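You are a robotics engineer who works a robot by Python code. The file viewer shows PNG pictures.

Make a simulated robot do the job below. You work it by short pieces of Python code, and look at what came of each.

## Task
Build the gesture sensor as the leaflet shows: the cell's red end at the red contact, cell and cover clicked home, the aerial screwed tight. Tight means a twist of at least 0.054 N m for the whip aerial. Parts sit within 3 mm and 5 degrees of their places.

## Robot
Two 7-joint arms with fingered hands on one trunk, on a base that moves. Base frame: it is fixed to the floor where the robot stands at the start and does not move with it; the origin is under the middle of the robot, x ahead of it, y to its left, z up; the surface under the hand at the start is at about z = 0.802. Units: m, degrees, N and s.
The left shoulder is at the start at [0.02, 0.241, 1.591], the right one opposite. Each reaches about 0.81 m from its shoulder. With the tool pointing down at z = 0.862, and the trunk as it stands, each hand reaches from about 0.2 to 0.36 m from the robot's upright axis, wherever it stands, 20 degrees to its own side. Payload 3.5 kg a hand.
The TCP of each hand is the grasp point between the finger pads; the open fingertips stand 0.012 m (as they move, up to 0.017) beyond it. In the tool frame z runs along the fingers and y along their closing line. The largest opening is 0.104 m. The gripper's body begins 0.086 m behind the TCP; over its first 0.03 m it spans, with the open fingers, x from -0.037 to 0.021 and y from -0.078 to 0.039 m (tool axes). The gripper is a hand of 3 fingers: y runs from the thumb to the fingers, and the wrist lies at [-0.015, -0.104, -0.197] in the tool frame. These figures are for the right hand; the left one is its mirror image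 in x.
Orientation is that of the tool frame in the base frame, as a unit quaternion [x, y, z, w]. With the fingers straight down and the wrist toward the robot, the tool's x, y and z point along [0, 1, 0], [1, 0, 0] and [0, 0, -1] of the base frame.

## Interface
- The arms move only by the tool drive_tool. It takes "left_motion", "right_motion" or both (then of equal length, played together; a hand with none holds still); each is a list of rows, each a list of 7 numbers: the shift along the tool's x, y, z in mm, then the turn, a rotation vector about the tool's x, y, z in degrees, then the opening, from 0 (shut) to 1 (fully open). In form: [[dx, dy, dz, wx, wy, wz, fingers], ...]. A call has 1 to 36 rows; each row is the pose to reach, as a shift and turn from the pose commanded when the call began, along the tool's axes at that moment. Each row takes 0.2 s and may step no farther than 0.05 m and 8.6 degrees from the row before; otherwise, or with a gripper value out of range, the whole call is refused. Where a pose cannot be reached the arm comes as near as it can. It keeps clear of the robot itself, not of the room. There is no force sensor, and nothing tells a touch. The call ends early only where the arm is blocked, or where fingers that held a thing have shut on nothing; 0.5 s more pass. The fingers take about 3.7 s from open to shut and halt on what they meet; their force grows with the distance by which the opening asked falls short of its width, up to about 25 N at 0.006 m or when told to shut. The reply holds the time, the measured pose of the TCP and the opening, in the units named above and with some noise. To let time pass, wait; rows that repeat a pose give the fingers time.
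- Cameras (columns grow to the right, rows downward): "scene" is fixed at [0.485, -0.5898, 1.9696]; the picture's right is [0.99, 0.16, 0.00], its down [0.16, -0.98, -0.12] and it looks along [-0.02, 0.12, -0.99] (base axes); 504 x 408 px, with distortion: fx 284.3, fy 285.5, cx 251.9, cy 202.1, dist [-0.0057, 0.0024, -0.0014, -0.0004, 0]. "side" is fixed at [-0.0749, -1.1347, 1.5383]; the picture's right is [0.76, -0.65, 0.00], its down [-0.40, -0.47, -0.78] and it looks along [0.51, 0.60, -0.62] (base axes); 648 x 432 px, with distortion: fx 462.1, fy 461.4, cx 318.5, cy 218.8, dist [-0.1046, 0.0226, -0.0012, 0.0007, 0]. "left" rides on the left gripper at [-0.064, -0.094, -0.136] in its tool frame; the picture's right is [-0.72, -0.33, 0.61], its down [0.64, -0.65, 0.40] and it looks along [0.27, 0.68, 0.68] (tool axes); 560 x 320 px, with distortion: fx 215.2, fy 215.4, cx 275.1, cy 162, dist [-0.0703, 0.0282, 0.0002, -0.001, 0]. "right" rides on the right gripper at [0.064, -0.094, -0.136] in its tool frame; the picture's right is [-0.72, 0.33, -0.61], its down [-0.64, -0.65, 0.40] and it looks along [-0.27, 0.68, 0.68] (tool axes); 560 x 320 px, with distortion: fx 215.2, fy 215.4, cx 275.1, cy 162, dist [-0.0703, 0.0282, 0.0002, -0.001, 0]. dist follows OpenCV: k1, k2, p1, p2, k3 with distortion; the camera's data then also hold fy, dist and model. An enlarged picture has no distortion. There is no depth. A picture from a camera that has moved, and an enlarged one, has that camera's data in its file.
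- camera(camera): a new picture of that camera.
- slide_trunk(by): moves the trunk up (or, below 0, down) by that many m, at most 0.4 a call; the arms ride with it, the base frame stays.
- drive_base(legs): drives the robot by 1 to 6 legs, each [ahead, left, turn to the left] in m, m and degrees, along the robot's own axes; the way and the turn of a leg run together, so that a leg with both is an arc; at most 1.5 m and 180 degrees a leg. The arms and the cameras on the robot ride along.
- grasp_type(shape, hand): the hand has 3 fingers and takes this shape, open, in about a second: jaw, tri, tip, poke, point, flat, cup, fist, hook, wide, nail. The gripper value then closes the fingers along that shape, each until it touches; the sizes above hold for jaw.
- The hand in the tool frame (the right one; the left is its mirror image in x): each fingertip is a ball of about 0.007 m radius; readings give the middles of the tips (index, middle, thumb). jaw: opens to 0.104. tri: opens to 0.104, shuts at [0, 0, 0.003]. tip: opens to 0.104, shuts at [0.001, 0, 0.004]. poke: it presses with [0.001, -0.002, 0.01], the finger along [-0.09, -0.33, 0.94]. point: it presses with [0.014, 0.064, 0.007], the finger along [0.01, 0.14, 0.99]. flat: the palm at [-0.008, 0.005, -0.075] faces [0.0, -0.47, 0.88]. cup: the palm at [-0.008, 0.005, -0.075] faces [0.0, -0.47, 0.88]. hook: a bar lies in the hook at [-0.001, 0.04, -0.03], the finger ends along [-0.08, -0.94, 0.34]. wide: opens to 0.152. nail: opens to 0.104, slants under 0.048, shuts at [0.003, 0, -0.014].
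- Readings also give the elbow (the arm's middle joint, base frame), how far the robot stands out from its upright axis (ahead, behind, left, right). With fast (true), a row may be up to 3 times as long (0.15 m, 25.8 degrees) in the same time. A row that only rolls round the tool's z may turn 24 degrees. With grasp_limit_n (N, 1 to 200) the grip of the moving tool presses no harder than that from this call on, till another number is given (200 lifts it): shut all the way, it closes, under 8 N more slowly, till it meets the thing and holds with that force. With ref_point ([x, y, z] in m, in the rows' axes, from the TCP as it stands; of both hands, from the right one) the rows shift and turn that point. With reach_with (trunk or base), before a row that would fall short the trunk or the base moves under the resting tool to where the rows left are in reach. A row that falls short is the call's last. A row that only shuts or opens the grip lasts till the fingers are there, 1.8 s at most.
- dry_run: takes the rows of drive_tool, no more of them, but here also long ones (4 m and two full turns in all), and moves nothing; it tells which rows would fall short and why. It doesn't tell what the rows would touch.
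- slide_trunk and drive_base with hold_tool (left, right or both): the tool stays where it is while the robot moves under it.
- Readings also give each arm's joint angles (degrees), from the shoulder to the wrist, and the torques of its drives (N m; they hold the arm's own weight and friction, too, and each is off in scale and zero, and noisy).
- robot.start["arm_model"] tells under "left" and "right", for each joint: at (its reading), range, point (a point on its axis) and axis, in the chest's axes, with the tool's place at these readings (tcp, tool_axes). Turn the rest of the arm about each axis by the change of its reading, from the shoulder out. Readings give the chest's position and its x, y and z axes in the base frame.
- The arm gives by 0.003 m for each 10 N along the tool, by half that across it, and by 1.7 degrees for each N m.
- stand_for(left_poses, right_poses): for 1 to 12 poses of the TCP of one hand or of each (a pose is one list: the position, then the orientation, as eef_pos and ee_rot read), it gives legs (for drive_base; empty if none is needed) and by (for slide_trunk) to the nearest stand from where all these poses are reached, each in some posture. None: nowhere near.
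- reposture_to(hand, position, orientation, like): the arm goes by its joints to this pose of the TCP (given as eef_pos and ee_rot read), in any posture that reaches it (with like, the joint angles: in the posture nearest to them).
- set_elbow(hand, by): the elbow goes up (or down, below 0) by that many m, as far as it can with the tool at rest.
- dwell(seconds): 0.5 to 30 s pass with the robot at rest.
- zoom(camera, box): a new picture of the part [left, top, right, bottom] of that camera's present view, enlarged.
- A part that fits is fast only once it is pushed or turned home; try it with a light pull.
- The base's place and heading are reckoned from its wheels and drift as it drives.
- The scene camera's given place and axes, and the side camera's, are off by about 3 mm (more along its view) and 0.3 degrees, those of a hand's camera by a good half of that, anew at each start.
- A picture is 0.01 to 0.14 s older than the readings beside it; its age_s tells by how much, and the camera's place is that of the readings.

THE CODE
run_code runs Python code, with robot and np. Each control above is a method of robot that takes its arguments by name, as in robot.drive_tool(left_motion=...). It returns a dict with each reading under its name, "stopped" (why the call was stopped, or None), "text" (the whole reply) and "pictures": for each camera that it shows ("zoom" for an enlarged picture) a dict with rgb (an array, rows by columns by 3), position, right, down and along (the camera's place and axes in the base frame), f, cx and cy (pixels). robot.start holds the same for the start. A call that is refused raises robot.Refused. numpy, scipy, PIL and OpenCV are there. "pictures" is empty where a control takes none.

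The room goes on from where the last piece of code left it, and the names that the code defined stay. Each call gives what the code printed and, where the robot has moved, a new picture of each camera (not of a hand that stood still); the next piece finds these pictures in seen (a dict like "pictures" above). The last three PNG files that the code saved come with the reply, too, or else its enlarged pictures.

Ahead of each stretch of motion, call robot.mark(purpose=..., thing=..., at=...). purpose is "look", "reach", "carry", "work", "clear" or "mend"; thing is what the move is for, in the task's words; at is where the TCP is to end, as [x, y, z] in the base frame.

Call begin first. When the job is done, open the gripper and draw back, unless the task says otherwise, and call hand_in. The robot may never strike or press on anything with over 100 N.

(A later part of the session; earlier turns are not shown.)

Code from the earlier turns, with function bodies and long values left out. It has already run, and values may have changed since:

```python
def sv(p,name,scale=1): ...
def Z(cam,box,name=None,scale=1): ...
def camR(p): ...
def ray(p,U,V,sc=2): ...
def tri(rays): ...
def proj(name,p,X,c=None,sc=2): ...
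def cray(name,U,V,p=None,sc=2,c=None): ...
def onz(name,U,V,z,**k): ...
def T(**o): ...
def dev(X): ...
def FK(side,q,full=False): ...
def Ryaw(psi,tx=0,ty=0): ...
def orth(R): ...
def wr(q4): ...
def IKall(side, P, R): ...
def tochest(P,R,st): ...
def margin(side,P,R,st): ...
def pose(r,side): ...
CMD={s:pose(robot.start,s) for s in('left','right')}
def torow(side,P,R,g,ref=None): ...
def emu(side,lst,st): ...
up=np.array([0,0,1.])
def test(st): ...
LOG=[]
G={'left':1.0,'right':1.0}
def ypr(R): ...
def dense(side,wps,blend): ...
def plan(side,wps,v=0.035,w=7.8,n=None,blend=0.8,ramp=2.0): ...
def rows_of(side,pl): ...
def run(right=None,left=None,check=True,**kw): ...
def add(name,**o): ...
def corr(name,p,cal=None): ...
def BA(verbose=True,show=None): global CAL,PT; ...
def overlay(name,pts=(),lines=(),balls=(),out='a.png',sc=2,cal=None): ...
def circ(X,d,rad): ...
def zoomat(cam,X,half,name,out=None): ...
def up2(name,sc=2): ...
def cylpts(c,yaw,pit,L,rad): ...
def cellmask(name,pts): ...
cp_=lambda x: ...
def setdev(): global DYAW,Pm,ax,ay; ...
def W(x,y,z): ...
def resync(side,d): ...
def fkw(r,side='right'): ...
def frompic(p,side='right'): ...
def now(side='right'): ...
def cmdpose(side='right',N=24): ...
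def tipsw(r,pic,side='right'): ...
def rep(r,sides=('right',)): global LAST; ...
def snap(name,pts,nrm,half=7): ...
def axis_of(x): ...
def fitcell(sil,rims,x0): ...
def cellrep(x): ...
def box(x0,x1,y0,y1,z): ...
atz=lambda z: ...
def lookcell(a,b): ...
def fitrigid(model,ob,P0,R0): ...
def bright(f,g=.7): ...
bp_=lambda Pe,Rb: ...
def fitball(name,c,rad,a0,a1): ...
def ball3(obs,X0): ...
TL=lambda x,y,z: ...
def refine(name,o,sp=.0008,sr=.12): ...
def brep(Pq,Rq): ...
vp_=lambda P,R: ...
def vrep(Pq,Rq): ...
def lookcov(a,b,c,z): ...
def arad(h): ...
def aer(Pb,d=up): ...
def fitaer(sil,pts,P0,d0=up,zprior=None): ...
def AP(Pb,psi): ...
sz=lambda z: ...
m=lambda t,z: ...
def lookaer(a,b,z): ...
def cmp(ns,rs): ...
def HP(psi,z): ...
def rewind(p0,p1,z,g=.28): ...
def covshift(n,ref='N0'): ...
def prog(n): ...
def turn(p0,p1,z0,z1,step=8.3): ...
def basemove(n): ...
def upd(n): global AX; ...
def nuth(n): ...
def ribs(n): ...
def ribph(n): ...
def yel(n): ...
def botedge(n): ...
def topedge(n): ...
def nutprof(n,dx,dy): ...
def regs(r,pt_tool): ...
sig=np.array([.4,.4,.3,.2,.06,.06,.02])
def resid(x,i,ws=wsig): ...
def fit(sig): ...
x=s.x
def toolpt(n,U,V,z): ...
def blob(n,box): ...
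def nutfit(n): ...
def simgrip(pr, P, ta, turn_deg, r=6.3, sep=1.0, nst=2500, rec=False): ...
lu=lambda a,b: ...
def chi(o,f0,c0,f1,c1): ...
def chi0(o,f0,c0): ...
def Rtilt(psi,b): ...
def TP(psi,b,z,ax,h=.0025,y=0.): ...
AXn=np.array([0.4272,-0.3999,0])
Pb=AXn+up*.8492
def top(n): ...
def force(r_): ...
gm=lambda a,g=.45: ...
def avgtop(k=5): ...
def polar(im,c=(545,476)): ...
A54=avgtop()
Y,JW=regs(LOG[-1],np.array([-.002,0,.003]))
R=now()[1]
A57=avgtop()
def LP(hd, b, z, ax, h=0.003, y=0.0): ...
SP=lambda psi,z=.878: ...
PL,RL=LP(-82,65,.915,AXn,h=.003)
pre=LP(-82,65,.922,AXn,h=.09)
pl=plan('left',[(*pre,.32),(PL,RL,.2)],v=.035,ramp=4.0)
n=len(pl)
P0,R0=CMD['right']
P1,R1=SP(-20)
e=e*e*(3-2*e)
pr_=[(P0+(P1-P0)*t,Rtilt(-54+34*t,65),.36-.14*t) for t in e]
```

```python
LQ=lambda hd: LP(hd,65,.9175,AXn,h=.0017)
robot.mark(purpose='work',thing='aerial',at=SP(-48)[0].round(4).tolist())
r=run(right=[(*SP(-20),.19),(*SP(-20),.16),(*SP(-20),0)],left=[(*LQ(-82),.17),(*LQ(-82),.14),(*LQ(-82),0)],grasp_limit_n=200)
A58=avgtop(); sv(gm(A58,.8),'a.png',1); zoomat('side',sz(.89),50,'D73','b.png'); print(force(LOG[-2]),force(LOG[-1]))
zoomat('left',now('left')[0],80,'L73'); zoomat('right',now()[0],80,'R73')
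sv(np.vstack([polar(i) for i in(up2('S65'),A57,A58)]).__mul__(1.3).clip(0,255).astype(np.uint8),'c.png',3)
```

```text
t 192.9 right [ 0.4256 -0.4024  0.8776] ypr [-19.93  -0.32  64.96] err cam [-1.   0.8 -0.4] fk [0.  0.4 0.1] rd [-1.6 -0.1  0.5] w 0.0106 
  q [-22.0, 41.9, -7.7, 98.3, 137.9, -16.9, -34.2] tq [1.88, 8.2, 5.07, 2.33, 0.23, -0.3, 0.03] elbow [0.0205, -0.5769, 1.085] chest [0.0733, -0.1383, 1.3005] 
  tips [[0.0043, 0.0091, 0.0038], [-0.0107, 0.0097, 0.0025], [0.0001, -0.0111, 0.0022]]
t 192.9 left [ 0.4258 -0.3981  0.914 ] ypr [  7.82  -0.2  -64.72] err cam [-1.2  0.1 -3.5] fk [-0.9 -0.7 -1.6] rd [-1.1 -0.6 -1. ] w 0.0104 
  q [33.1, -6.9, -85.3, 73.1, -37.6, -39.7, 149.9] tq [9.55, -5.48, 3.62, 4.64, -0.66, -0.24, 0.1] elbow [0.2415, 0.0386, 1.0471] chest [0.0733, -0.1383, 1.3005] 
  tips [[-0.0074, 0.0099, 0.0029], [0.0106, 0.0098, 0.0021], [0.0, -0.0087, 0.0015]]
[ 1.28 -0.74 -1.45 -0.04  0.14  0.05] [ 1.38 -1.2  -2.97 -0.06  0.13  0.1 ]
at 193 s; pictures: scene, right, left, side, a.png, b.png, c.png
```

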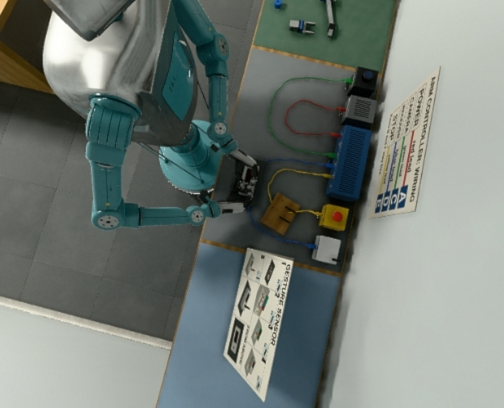

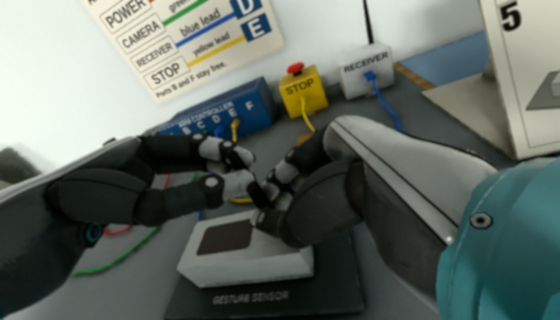

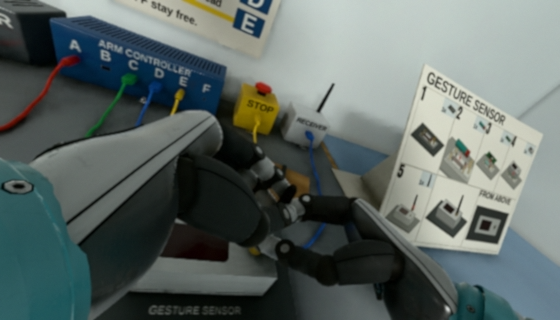

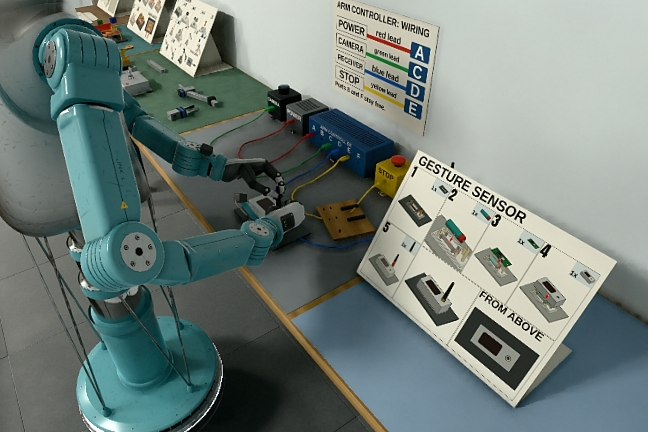

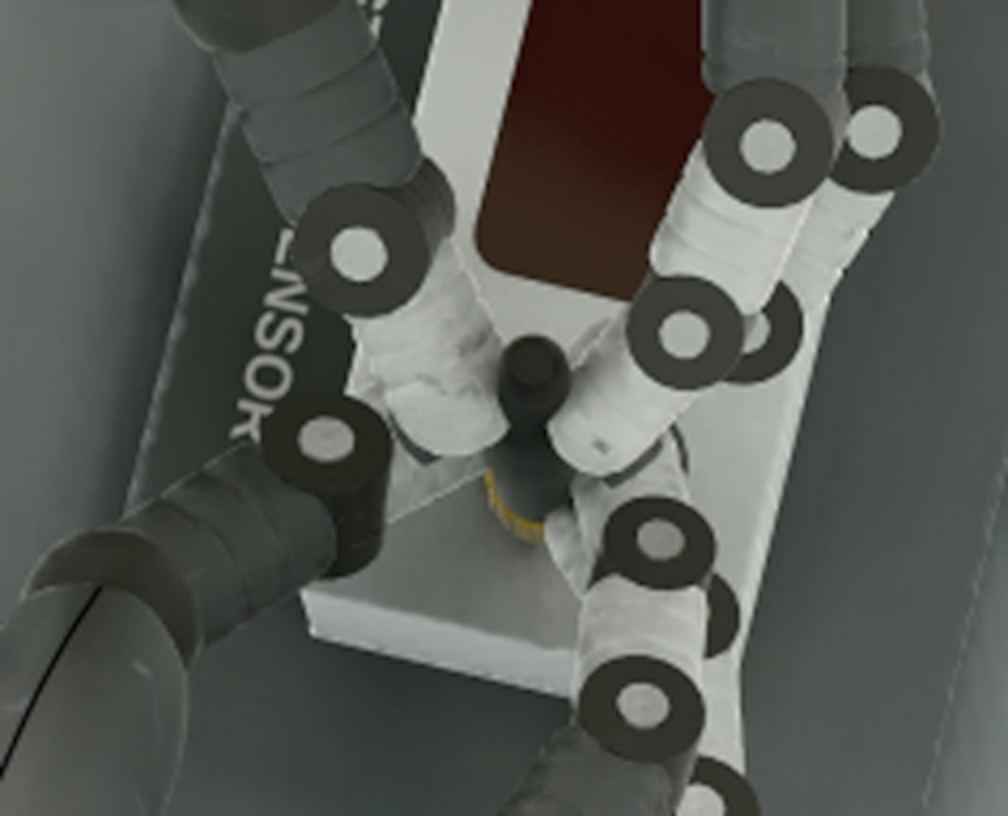

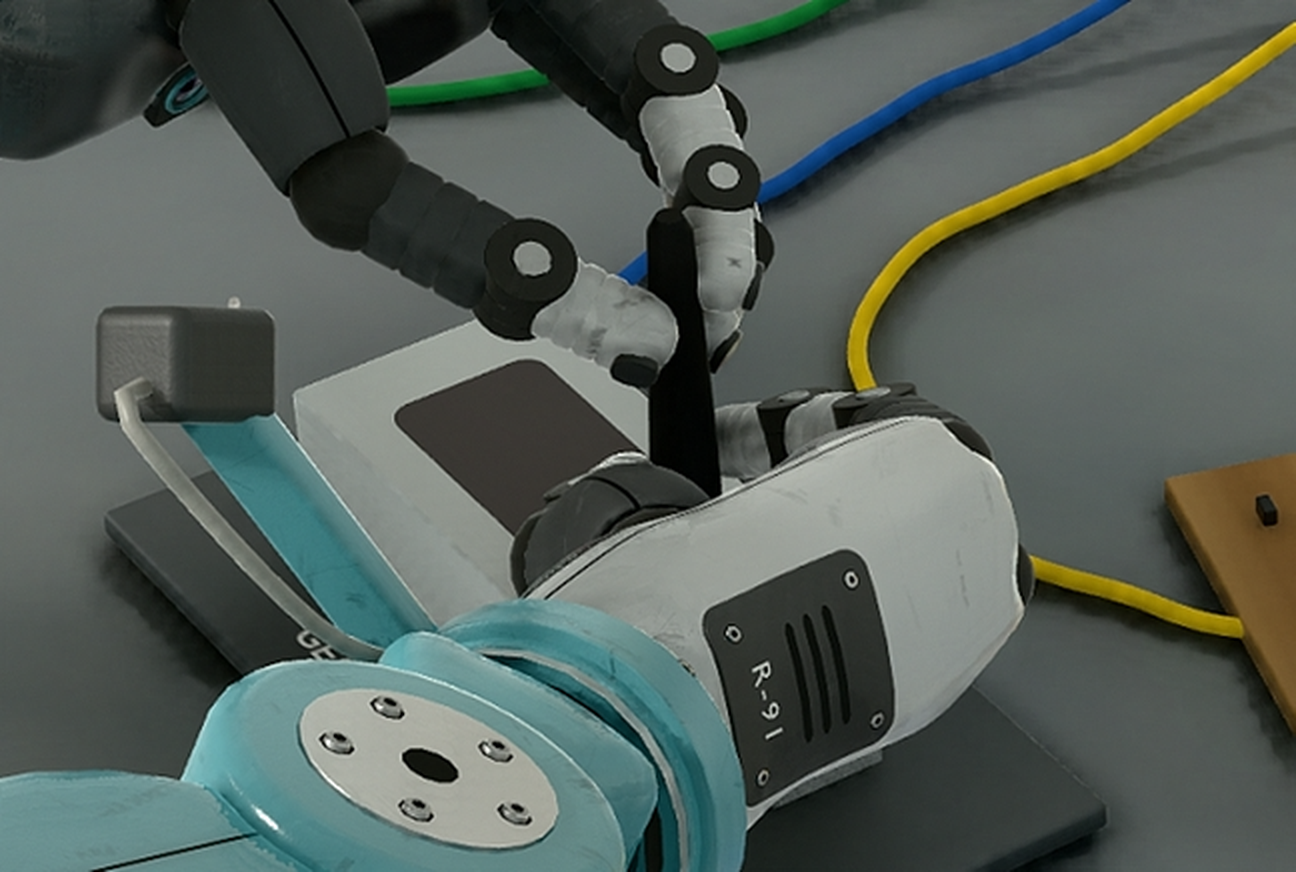

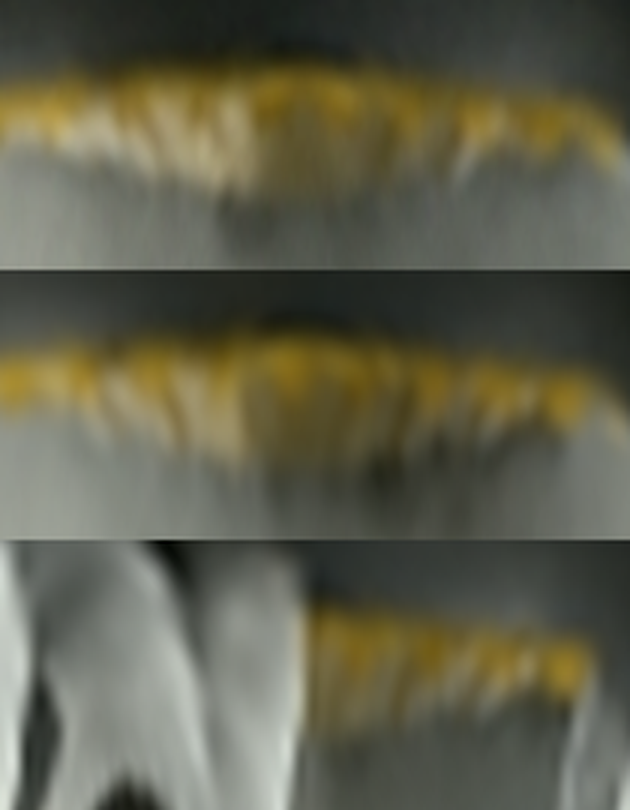

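```python
zoomat('left',AXn+up*.855,30,'L74')
ds=(4,8,12,16)
r=run(right=[(*SP(-20-d),0) for d in ds],left=[(*LQ(-82-d),0) for d in ds])
A59=avgtop(); sv(np.hstack([gm(i[150:750,200:850],.8) for i in(A58,A59)]),'a.png',1); print(force(LOG[-1]))
zoomat('left',AXn+up*.855,30,'L75'); sv(np.vstack([gm(up2(n)[100:550],.8) for n in('L74','L75')]),'b.png',1)
sv(np.vstack([polar(i) for i in(up2('S65'),A58,A59)]).__mul__(1.3).clip(0,255).astype(np.uint8),'c.png',3)
```

```text
t 194.0 right [ 0.4252 -0.4017  0.8784] ypr [-35.61  -0.09  65.16] err cam [-0.5  1.2  0.4] fk [0.1 1.1 1.1] rd [-1.4  0.6  1.3] w 0.0099 
  q [-28.2, 32.4, -4.7, 106.3, 135.2, -1.0, -35.3] tq [0.3, 5.51, 3.78, 1.98, -0.17, 0.28, -0.07] elbow [-0.0153, -0.5387, 1.0654] chest [0.073, -0.1379, 1.3004] 
  tips [[0.0061, 0.0117, 0.0026], [-0.0109, 0.0108, 0.0041], [-0.0009, -0.0097, 0.0012]]
t 194.0 left [ 0.4265 -0.3973  0.9142] ypr [ -7.96  -0.18 -64.69] err cam [-0.9  1.  -3.3] fk [ 0.2  0.3 -1.3] rd [-0.2 -0.8 -2.5] w 0.0101 
  q [42.2, -3.0, -88.9, 71.0, -26.0, -21.6, 145.3] tq [12.24, -5.46, 5.07, 4.45, -0.46, 0.13, 0.14] elbow [0.2789, 0.0556, 1.0623] chest [0.073, -0.1379, 1.3004] 
  tips [[-0.0073, 0.0086, 0.0026], [0.0109, 0.0085, 0.0017], [-0.0009, -0.0091, 0.0022]]
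[-1.64  1.9   1.97 -0.04  0.08  0.14]
at 194 s; pictures: scene, right, left, side, a.png, b.png, c.png
```

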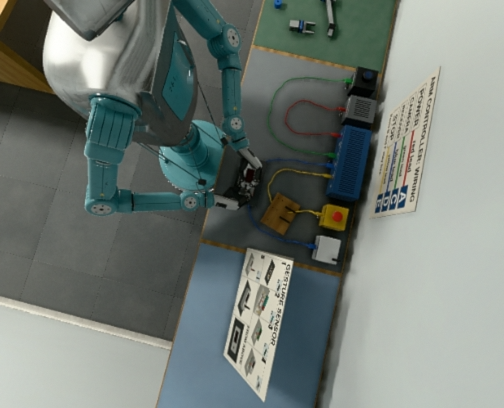

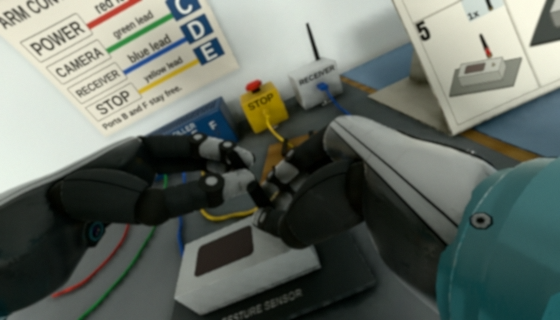

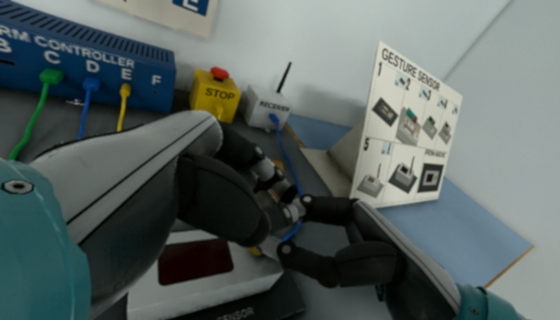

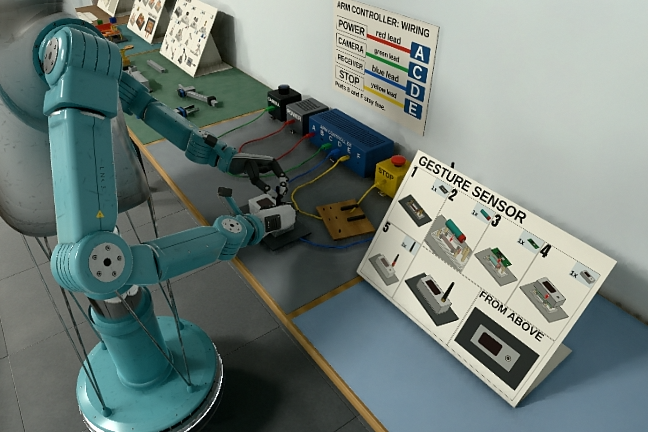

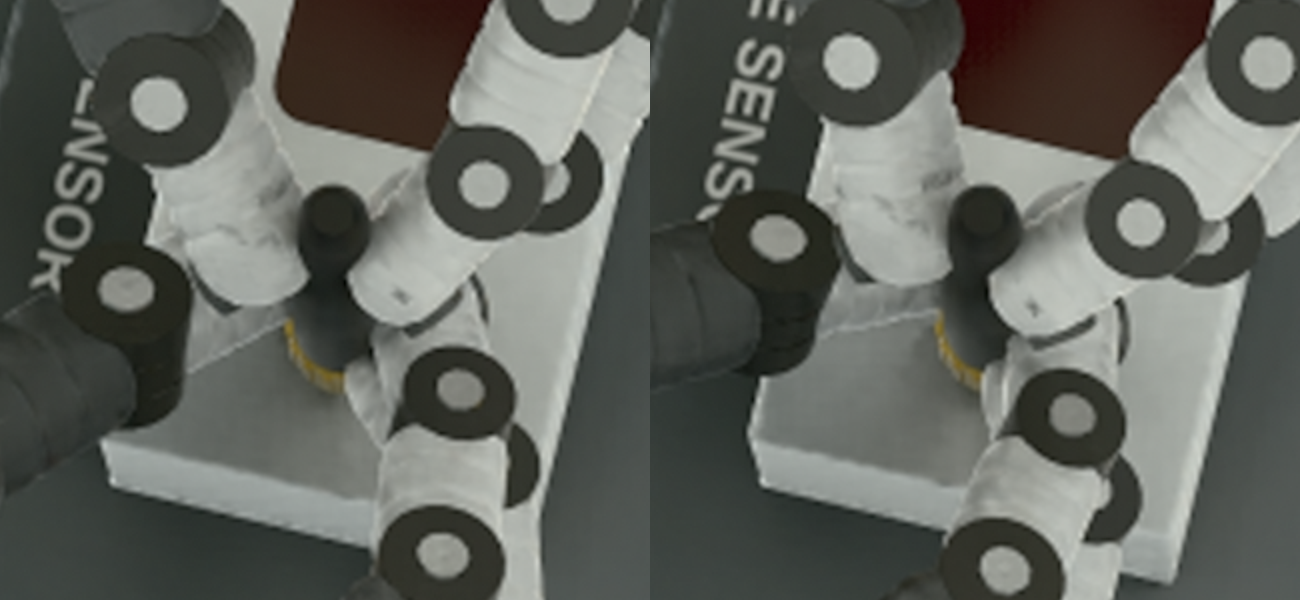

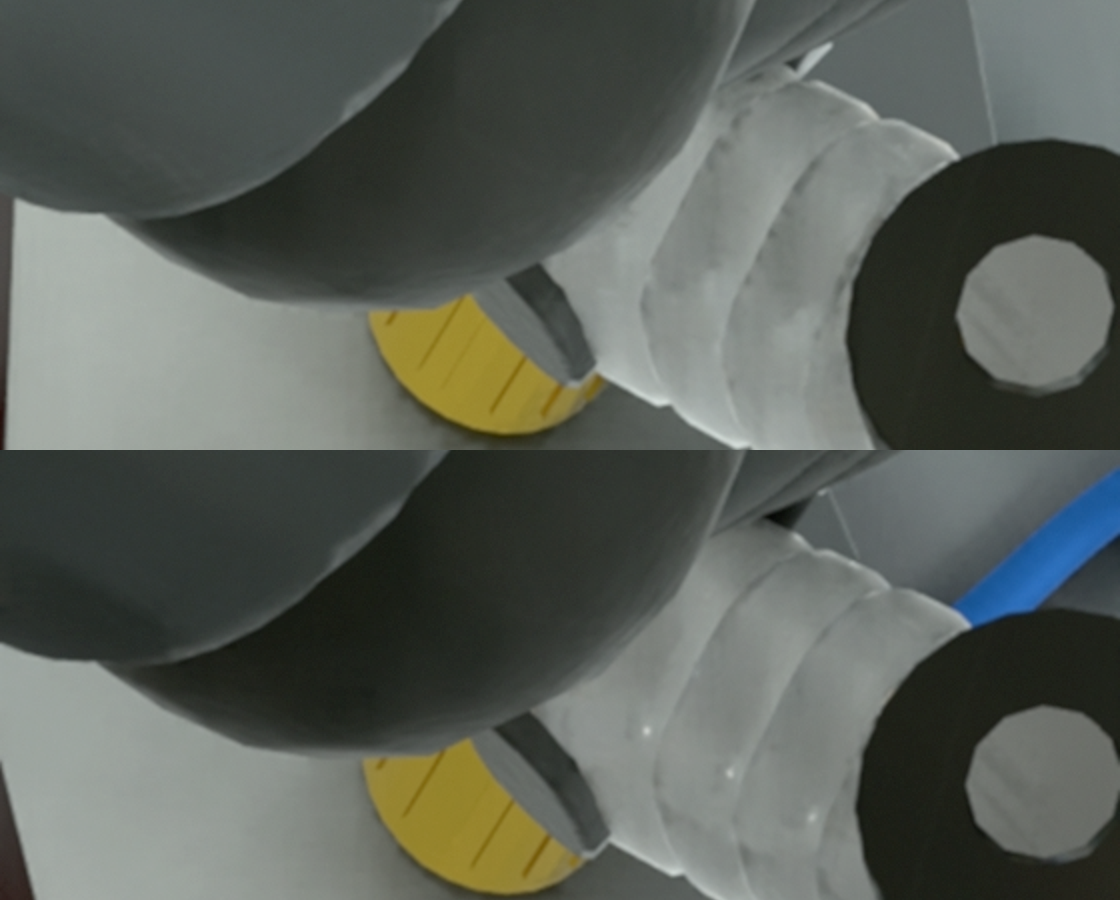

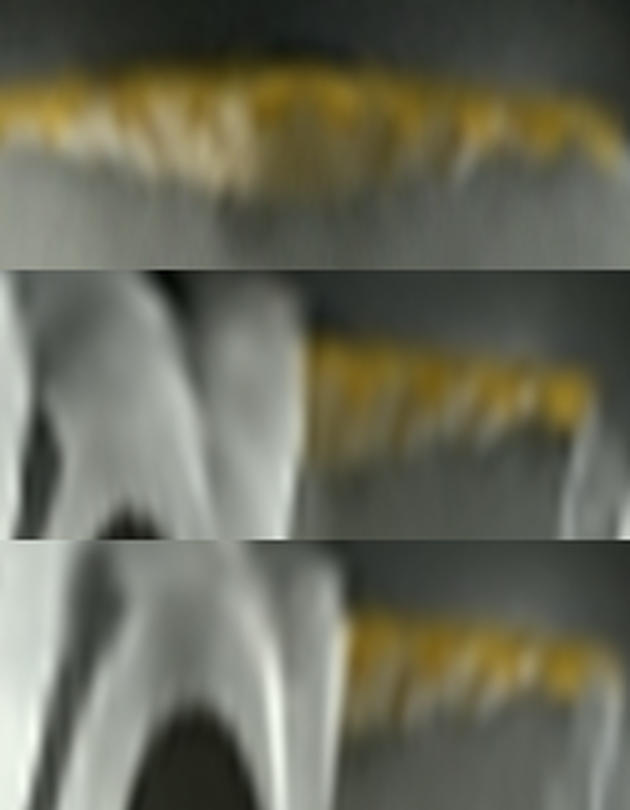

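```python
ds=(20,24,28)
r=run(right=[(*SP(-20-d),0) for d in ds],left=[(*LQ(-82-d),0) for d in ds])
A60=avgtop(); sv(np.hstack([gm(i[150:750,200:850],.8) for i in(A59,A60)]),'a.png',1); print(force(LOG[-1]))
zoomat('left',AXn+up*.855,30,'L76'); sv(np.vstack([gm(up2(n)[300:580,300:800],.8) for n in('L74','L75','L76')]),'b.png',1.2)
sv(np.vstack([polar(i) for i in(up2('S65'),A58,A59,A60)]).__mul__(1.3).clip(0,255).astype(np.uint8),'c.png',3)
```

```text
t 195.0 right [ 0.4254 -0.4013  0.8777] ypr [-47.73  -0.18  65.36] err cam [ 0.3  1.2 -0.3] fk [-0.1  2.5  1.2] rd [-0.5  0.9  1.7] w 0.0093 
  q [-30.5, 21.4, -3.1, 110.2, 130.7, 8.3, -37.4] tq [-1.51, 3.5, 3.4, 1.07, -0.21, 0.73, -0.07] elbow [-0.0396, -0.4866, 1.0505] chest [0.0731, -0.1379, 1.3004] 
  tips [[0.0041, 0.011, 0.004], [-0.0119, 0.0112, 0.0041], [-0.0021, -0.0101, 0.0008]]
t 195.0 left [ 0.4277 -0.3978  0.9144] ypr [-19.97  -0.06 -64.83] err cam [-0.1  0.5 -3.1] fk [ 0.3 -0.3 -1.5] rd [ 0.   0.  -1.6] w 0.0097 
  q [49.6, -3.6, -93.6, 63.7, -19.7, -5.2, 144.8] tq [13.96, -4.48, 6.07, 4.06, 0.07, 0.21, 0.32] elbow [0.3065, 0.0544, 1.0898] chest [0.0731, -0.1379, 1.3004] 
  tips [[-0.0073, 0.0086, 0.0026], [0.0109, 0.0085, 0.0017], [-0.0018, -0.0094, 0.0023]]
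[-4.57  2.99  2.86  0.02  0.13  0.22]
at 195 s; pictures: scene, right, left, side, a.png, b.png, c.png
```

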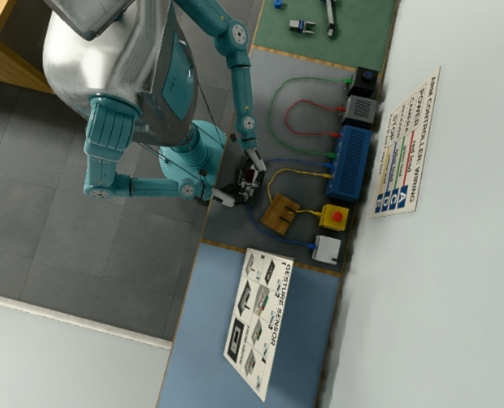

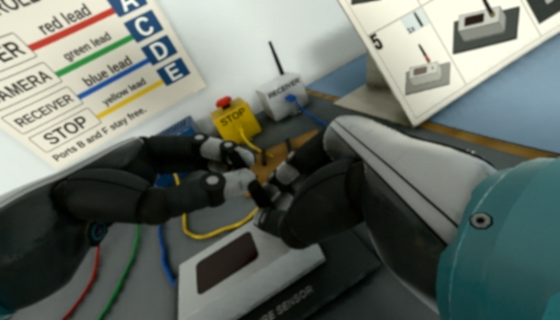

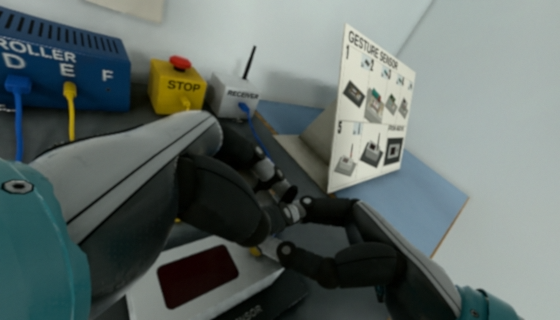

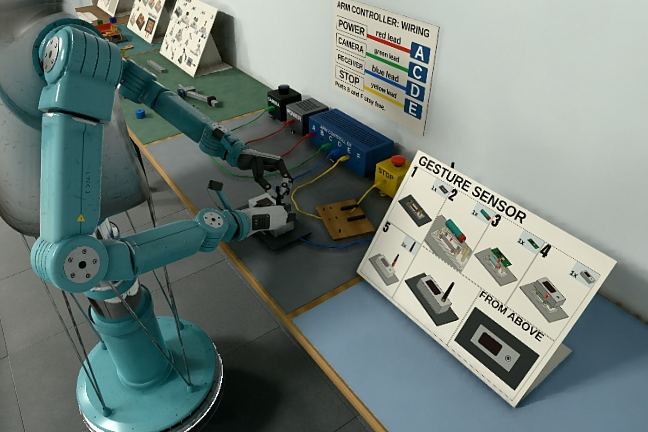

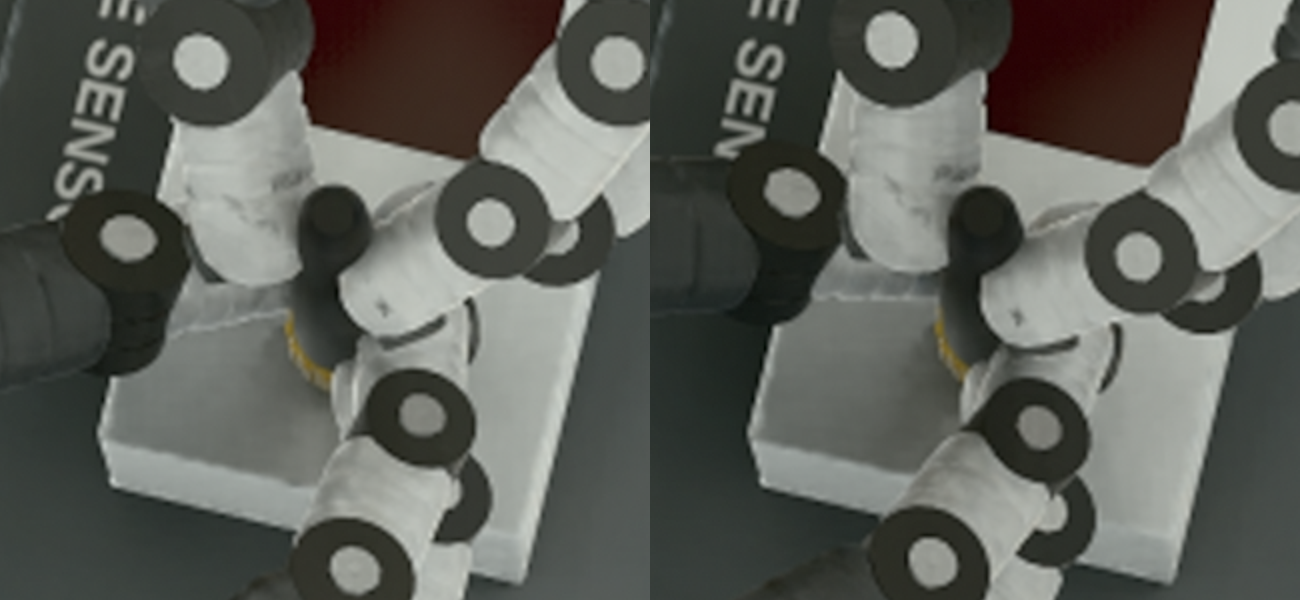

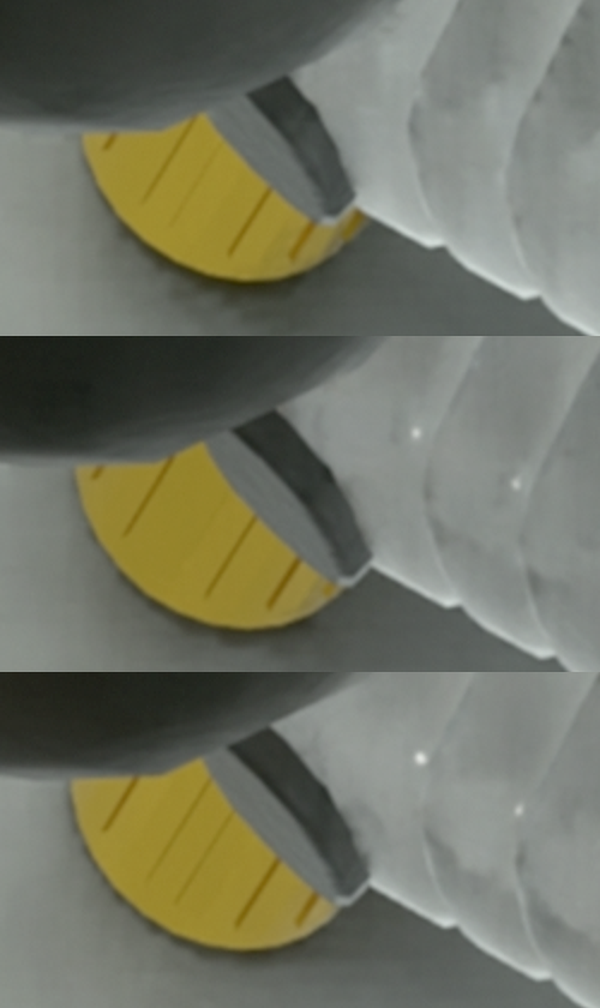

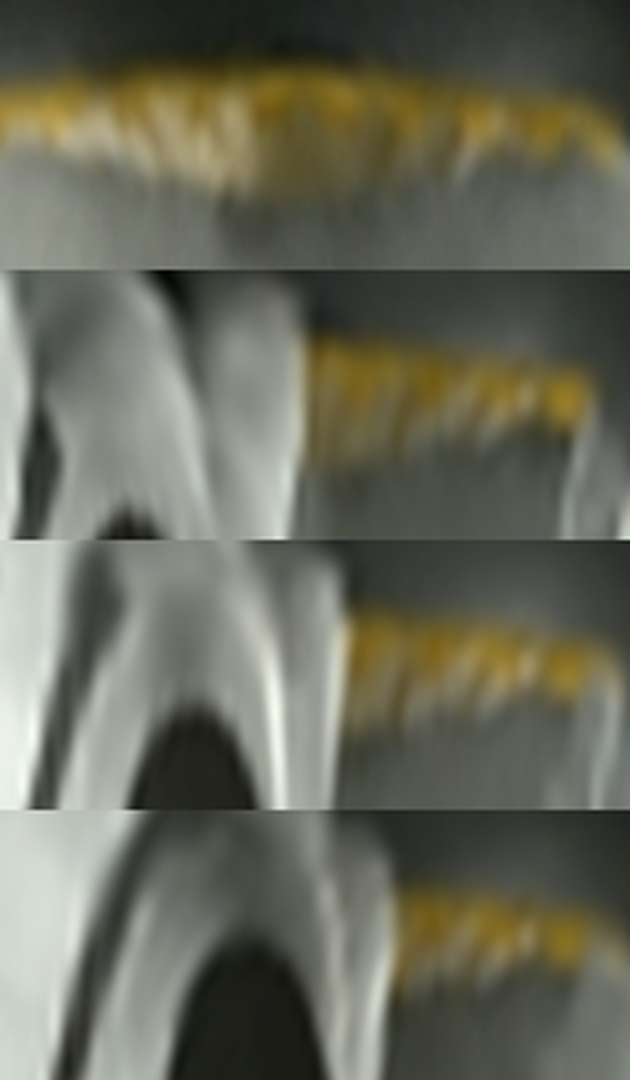

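```python
endR=(np.array([.365,-.50,.98]),Rtilt(-30,65)); endL=(np.array([.43,-.24,1.0]),LP(-95,65,1,AXn)[1])
robot.mark(purpose='clear',thing='aerial',at=endR[0].round(4).tolist())
G['right']=G['left']=.3
pr_=plan('right',[(*TP(-46,65,.895,AXn,h=.045),.6),(*endR,1.)],n=15); pl=plan('left',[(*LP(-108,65,.93,AXn,h=.05),.6),(*endL,1.)],n=15)
r=run(right=[(*CMD['right'],.3)]+pr_,left=[(*CMD['left'],.3)]+pl)
A61=avgtop(); sv(np.vstack([polar(i) for i in(up2('S65'),A57,A61)]).__mul__(1.3).clip(0,255).astype(np.uint8),'c.png',3)
zoomat('right',np.array([.43,-.37,.86]),100,'R80'); zoomat('left',np.array([.43,-.38,.87]),100,'L80'); sv(np.vstack([gm(up2(n),.8) for n in('R80','L80')]),'a.png',.9)
zoomat('scene',np.array([.48,-.39,.83]),55,'S80'); sv(gm(up2('S80'),.8),'b.png',1)
```

```text
t 199.8 right [ 0.3639 -0.4991  0.9797] ypr [-30.05  -0.31  64.91] err cam [-1.1  0.9 -0.3] fk [-0.  -0.5  0.2] rd [-1.1 -1.4  0. ] w 0.0975 
  q [-53.9, 41.4, 27.2, 117.7, 134.5, -18.4, -18.8] tq [-1.24, 5.0, 5.73, 1.97, 0.25, -0.02, -0.05] elbow [-0.0751, -0.5882, 1.1601] chest [0.0735, -0.1381, 1.3002] 
  tips [[0.006, 0.0586, 0.0023], [-0.0123, 0.0588, 0.0048], [0.0007, -0.0586, 0.002]]
t 199.8 left [ 0.4306 -0.2402  0.9979] ypr [ -5.33  -0.11 -64.73] err cam [ 0.6 -0.2 -2.1] fk [ 0.4  0.3 -1.5] rd [-0.1  0.8  0.5] w 0.1012 
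  q [53.4, 29.4, -92.6, 112.3, -13.7, -32.5, 143.8] tq [10.83, 0.0, 5.05, 3.22, -0.45, 0.4, 0.1] elbow [0.3016, 0.2264, 1.1199] chest [0.0735, -0.1381, 1.3002] 
  tips [[-0.006, 0.054, 0.0037], [0.0108, 0.0584, 0.0037], [0.0002, -0.0597, 0.002]]
at 205 s; pictures: scene, right, left, side, c.png, a.png, b.png
```

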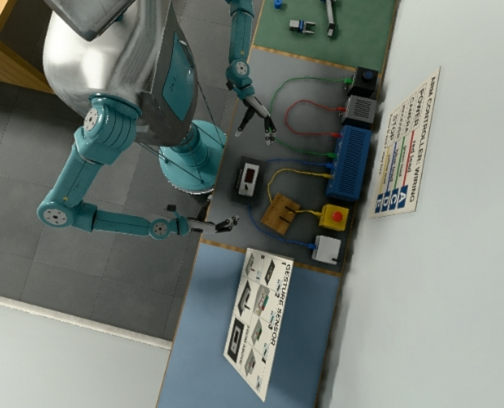

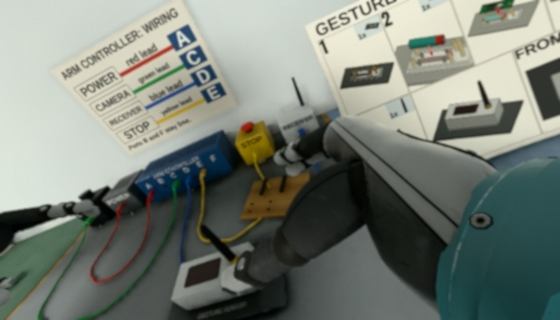

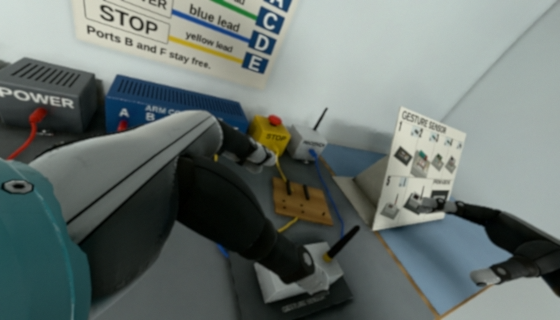

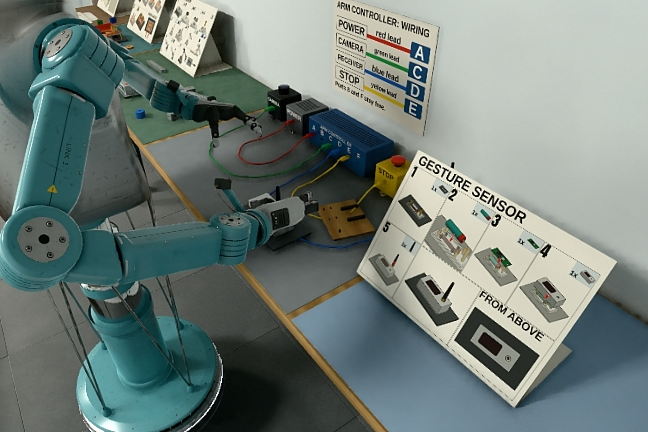

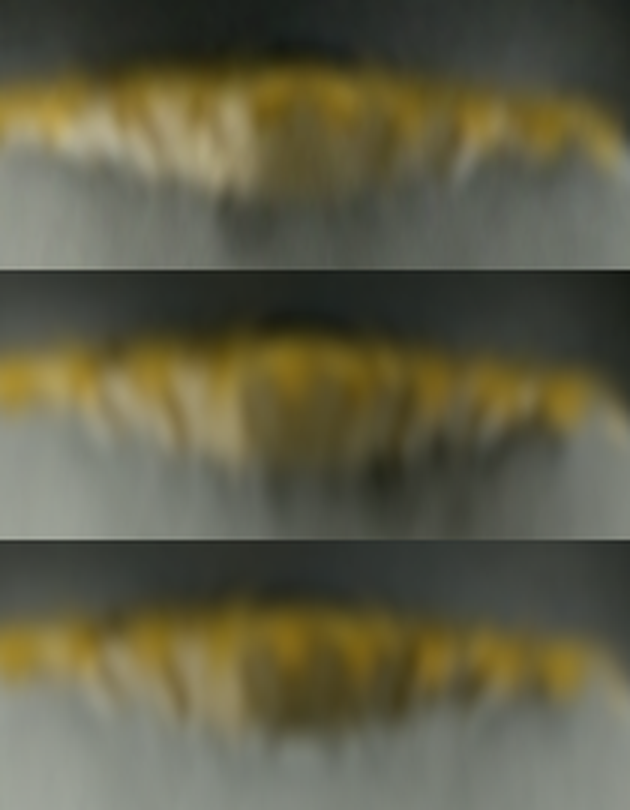

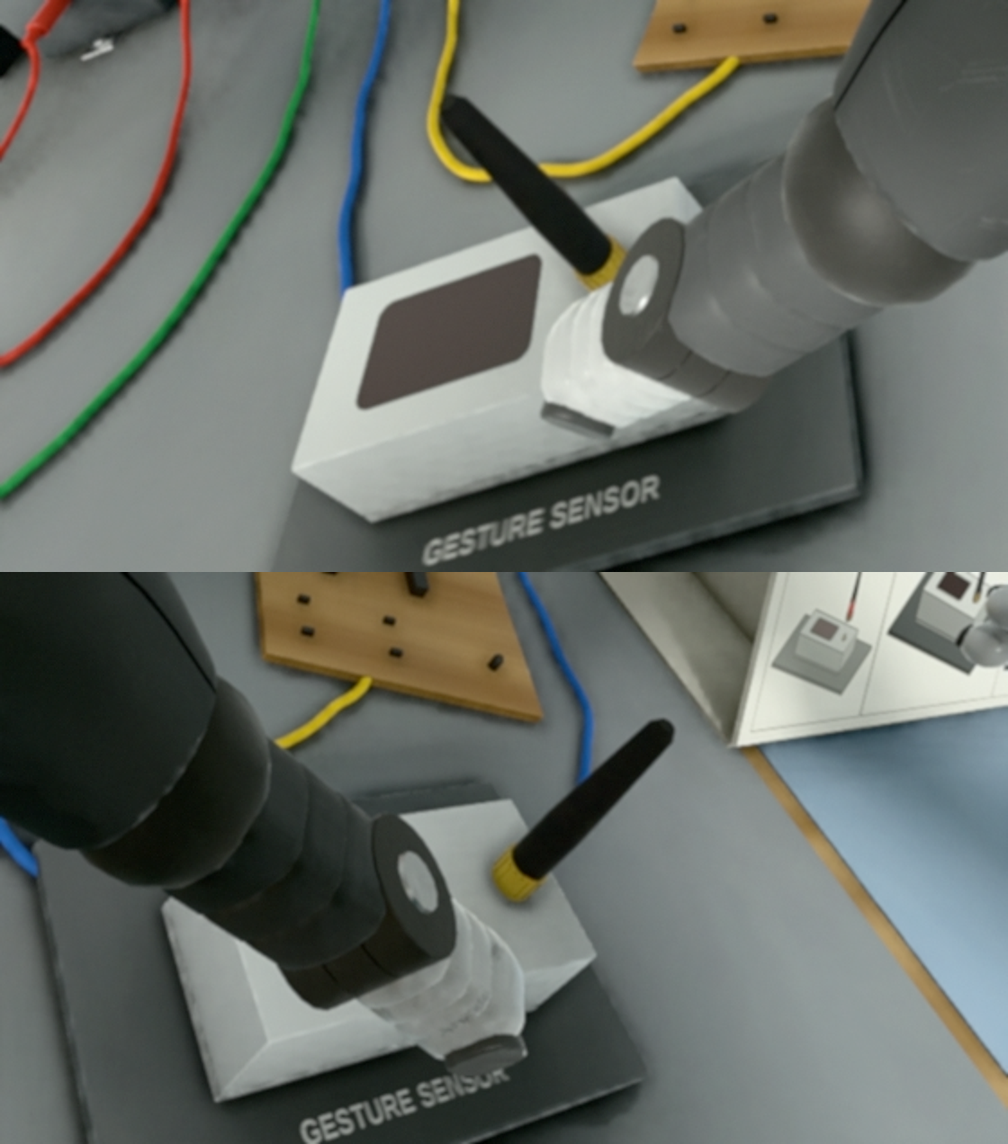

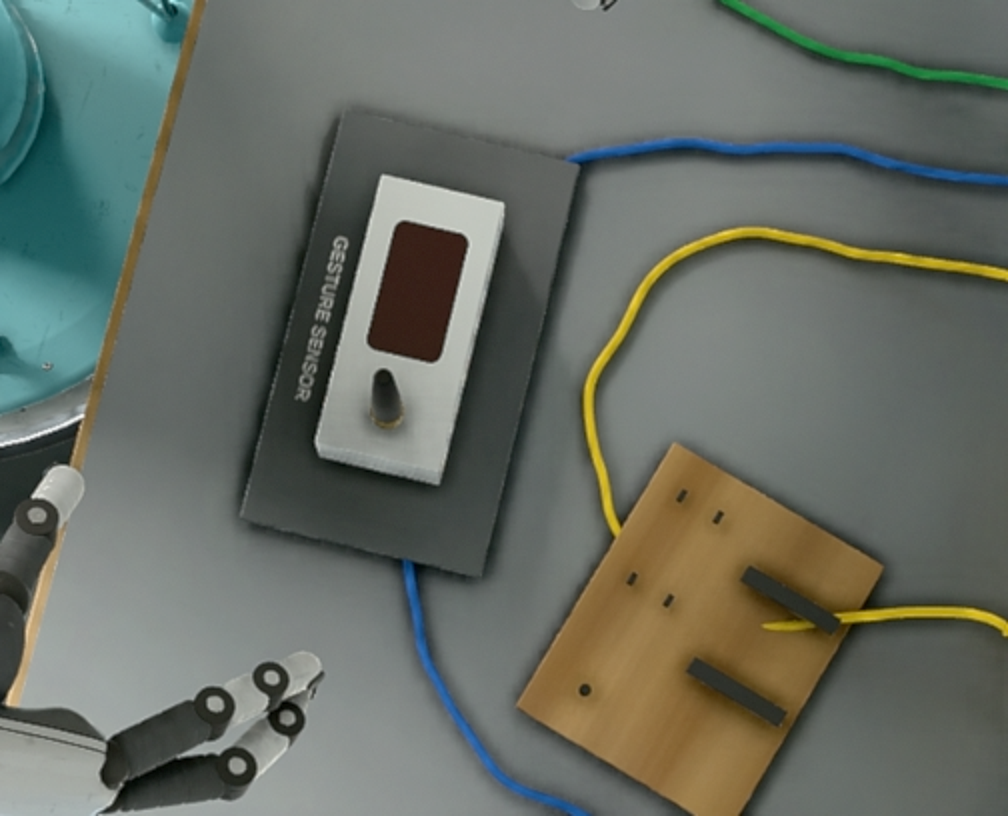

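Request:
hand_in()

```text
Handed in.
```

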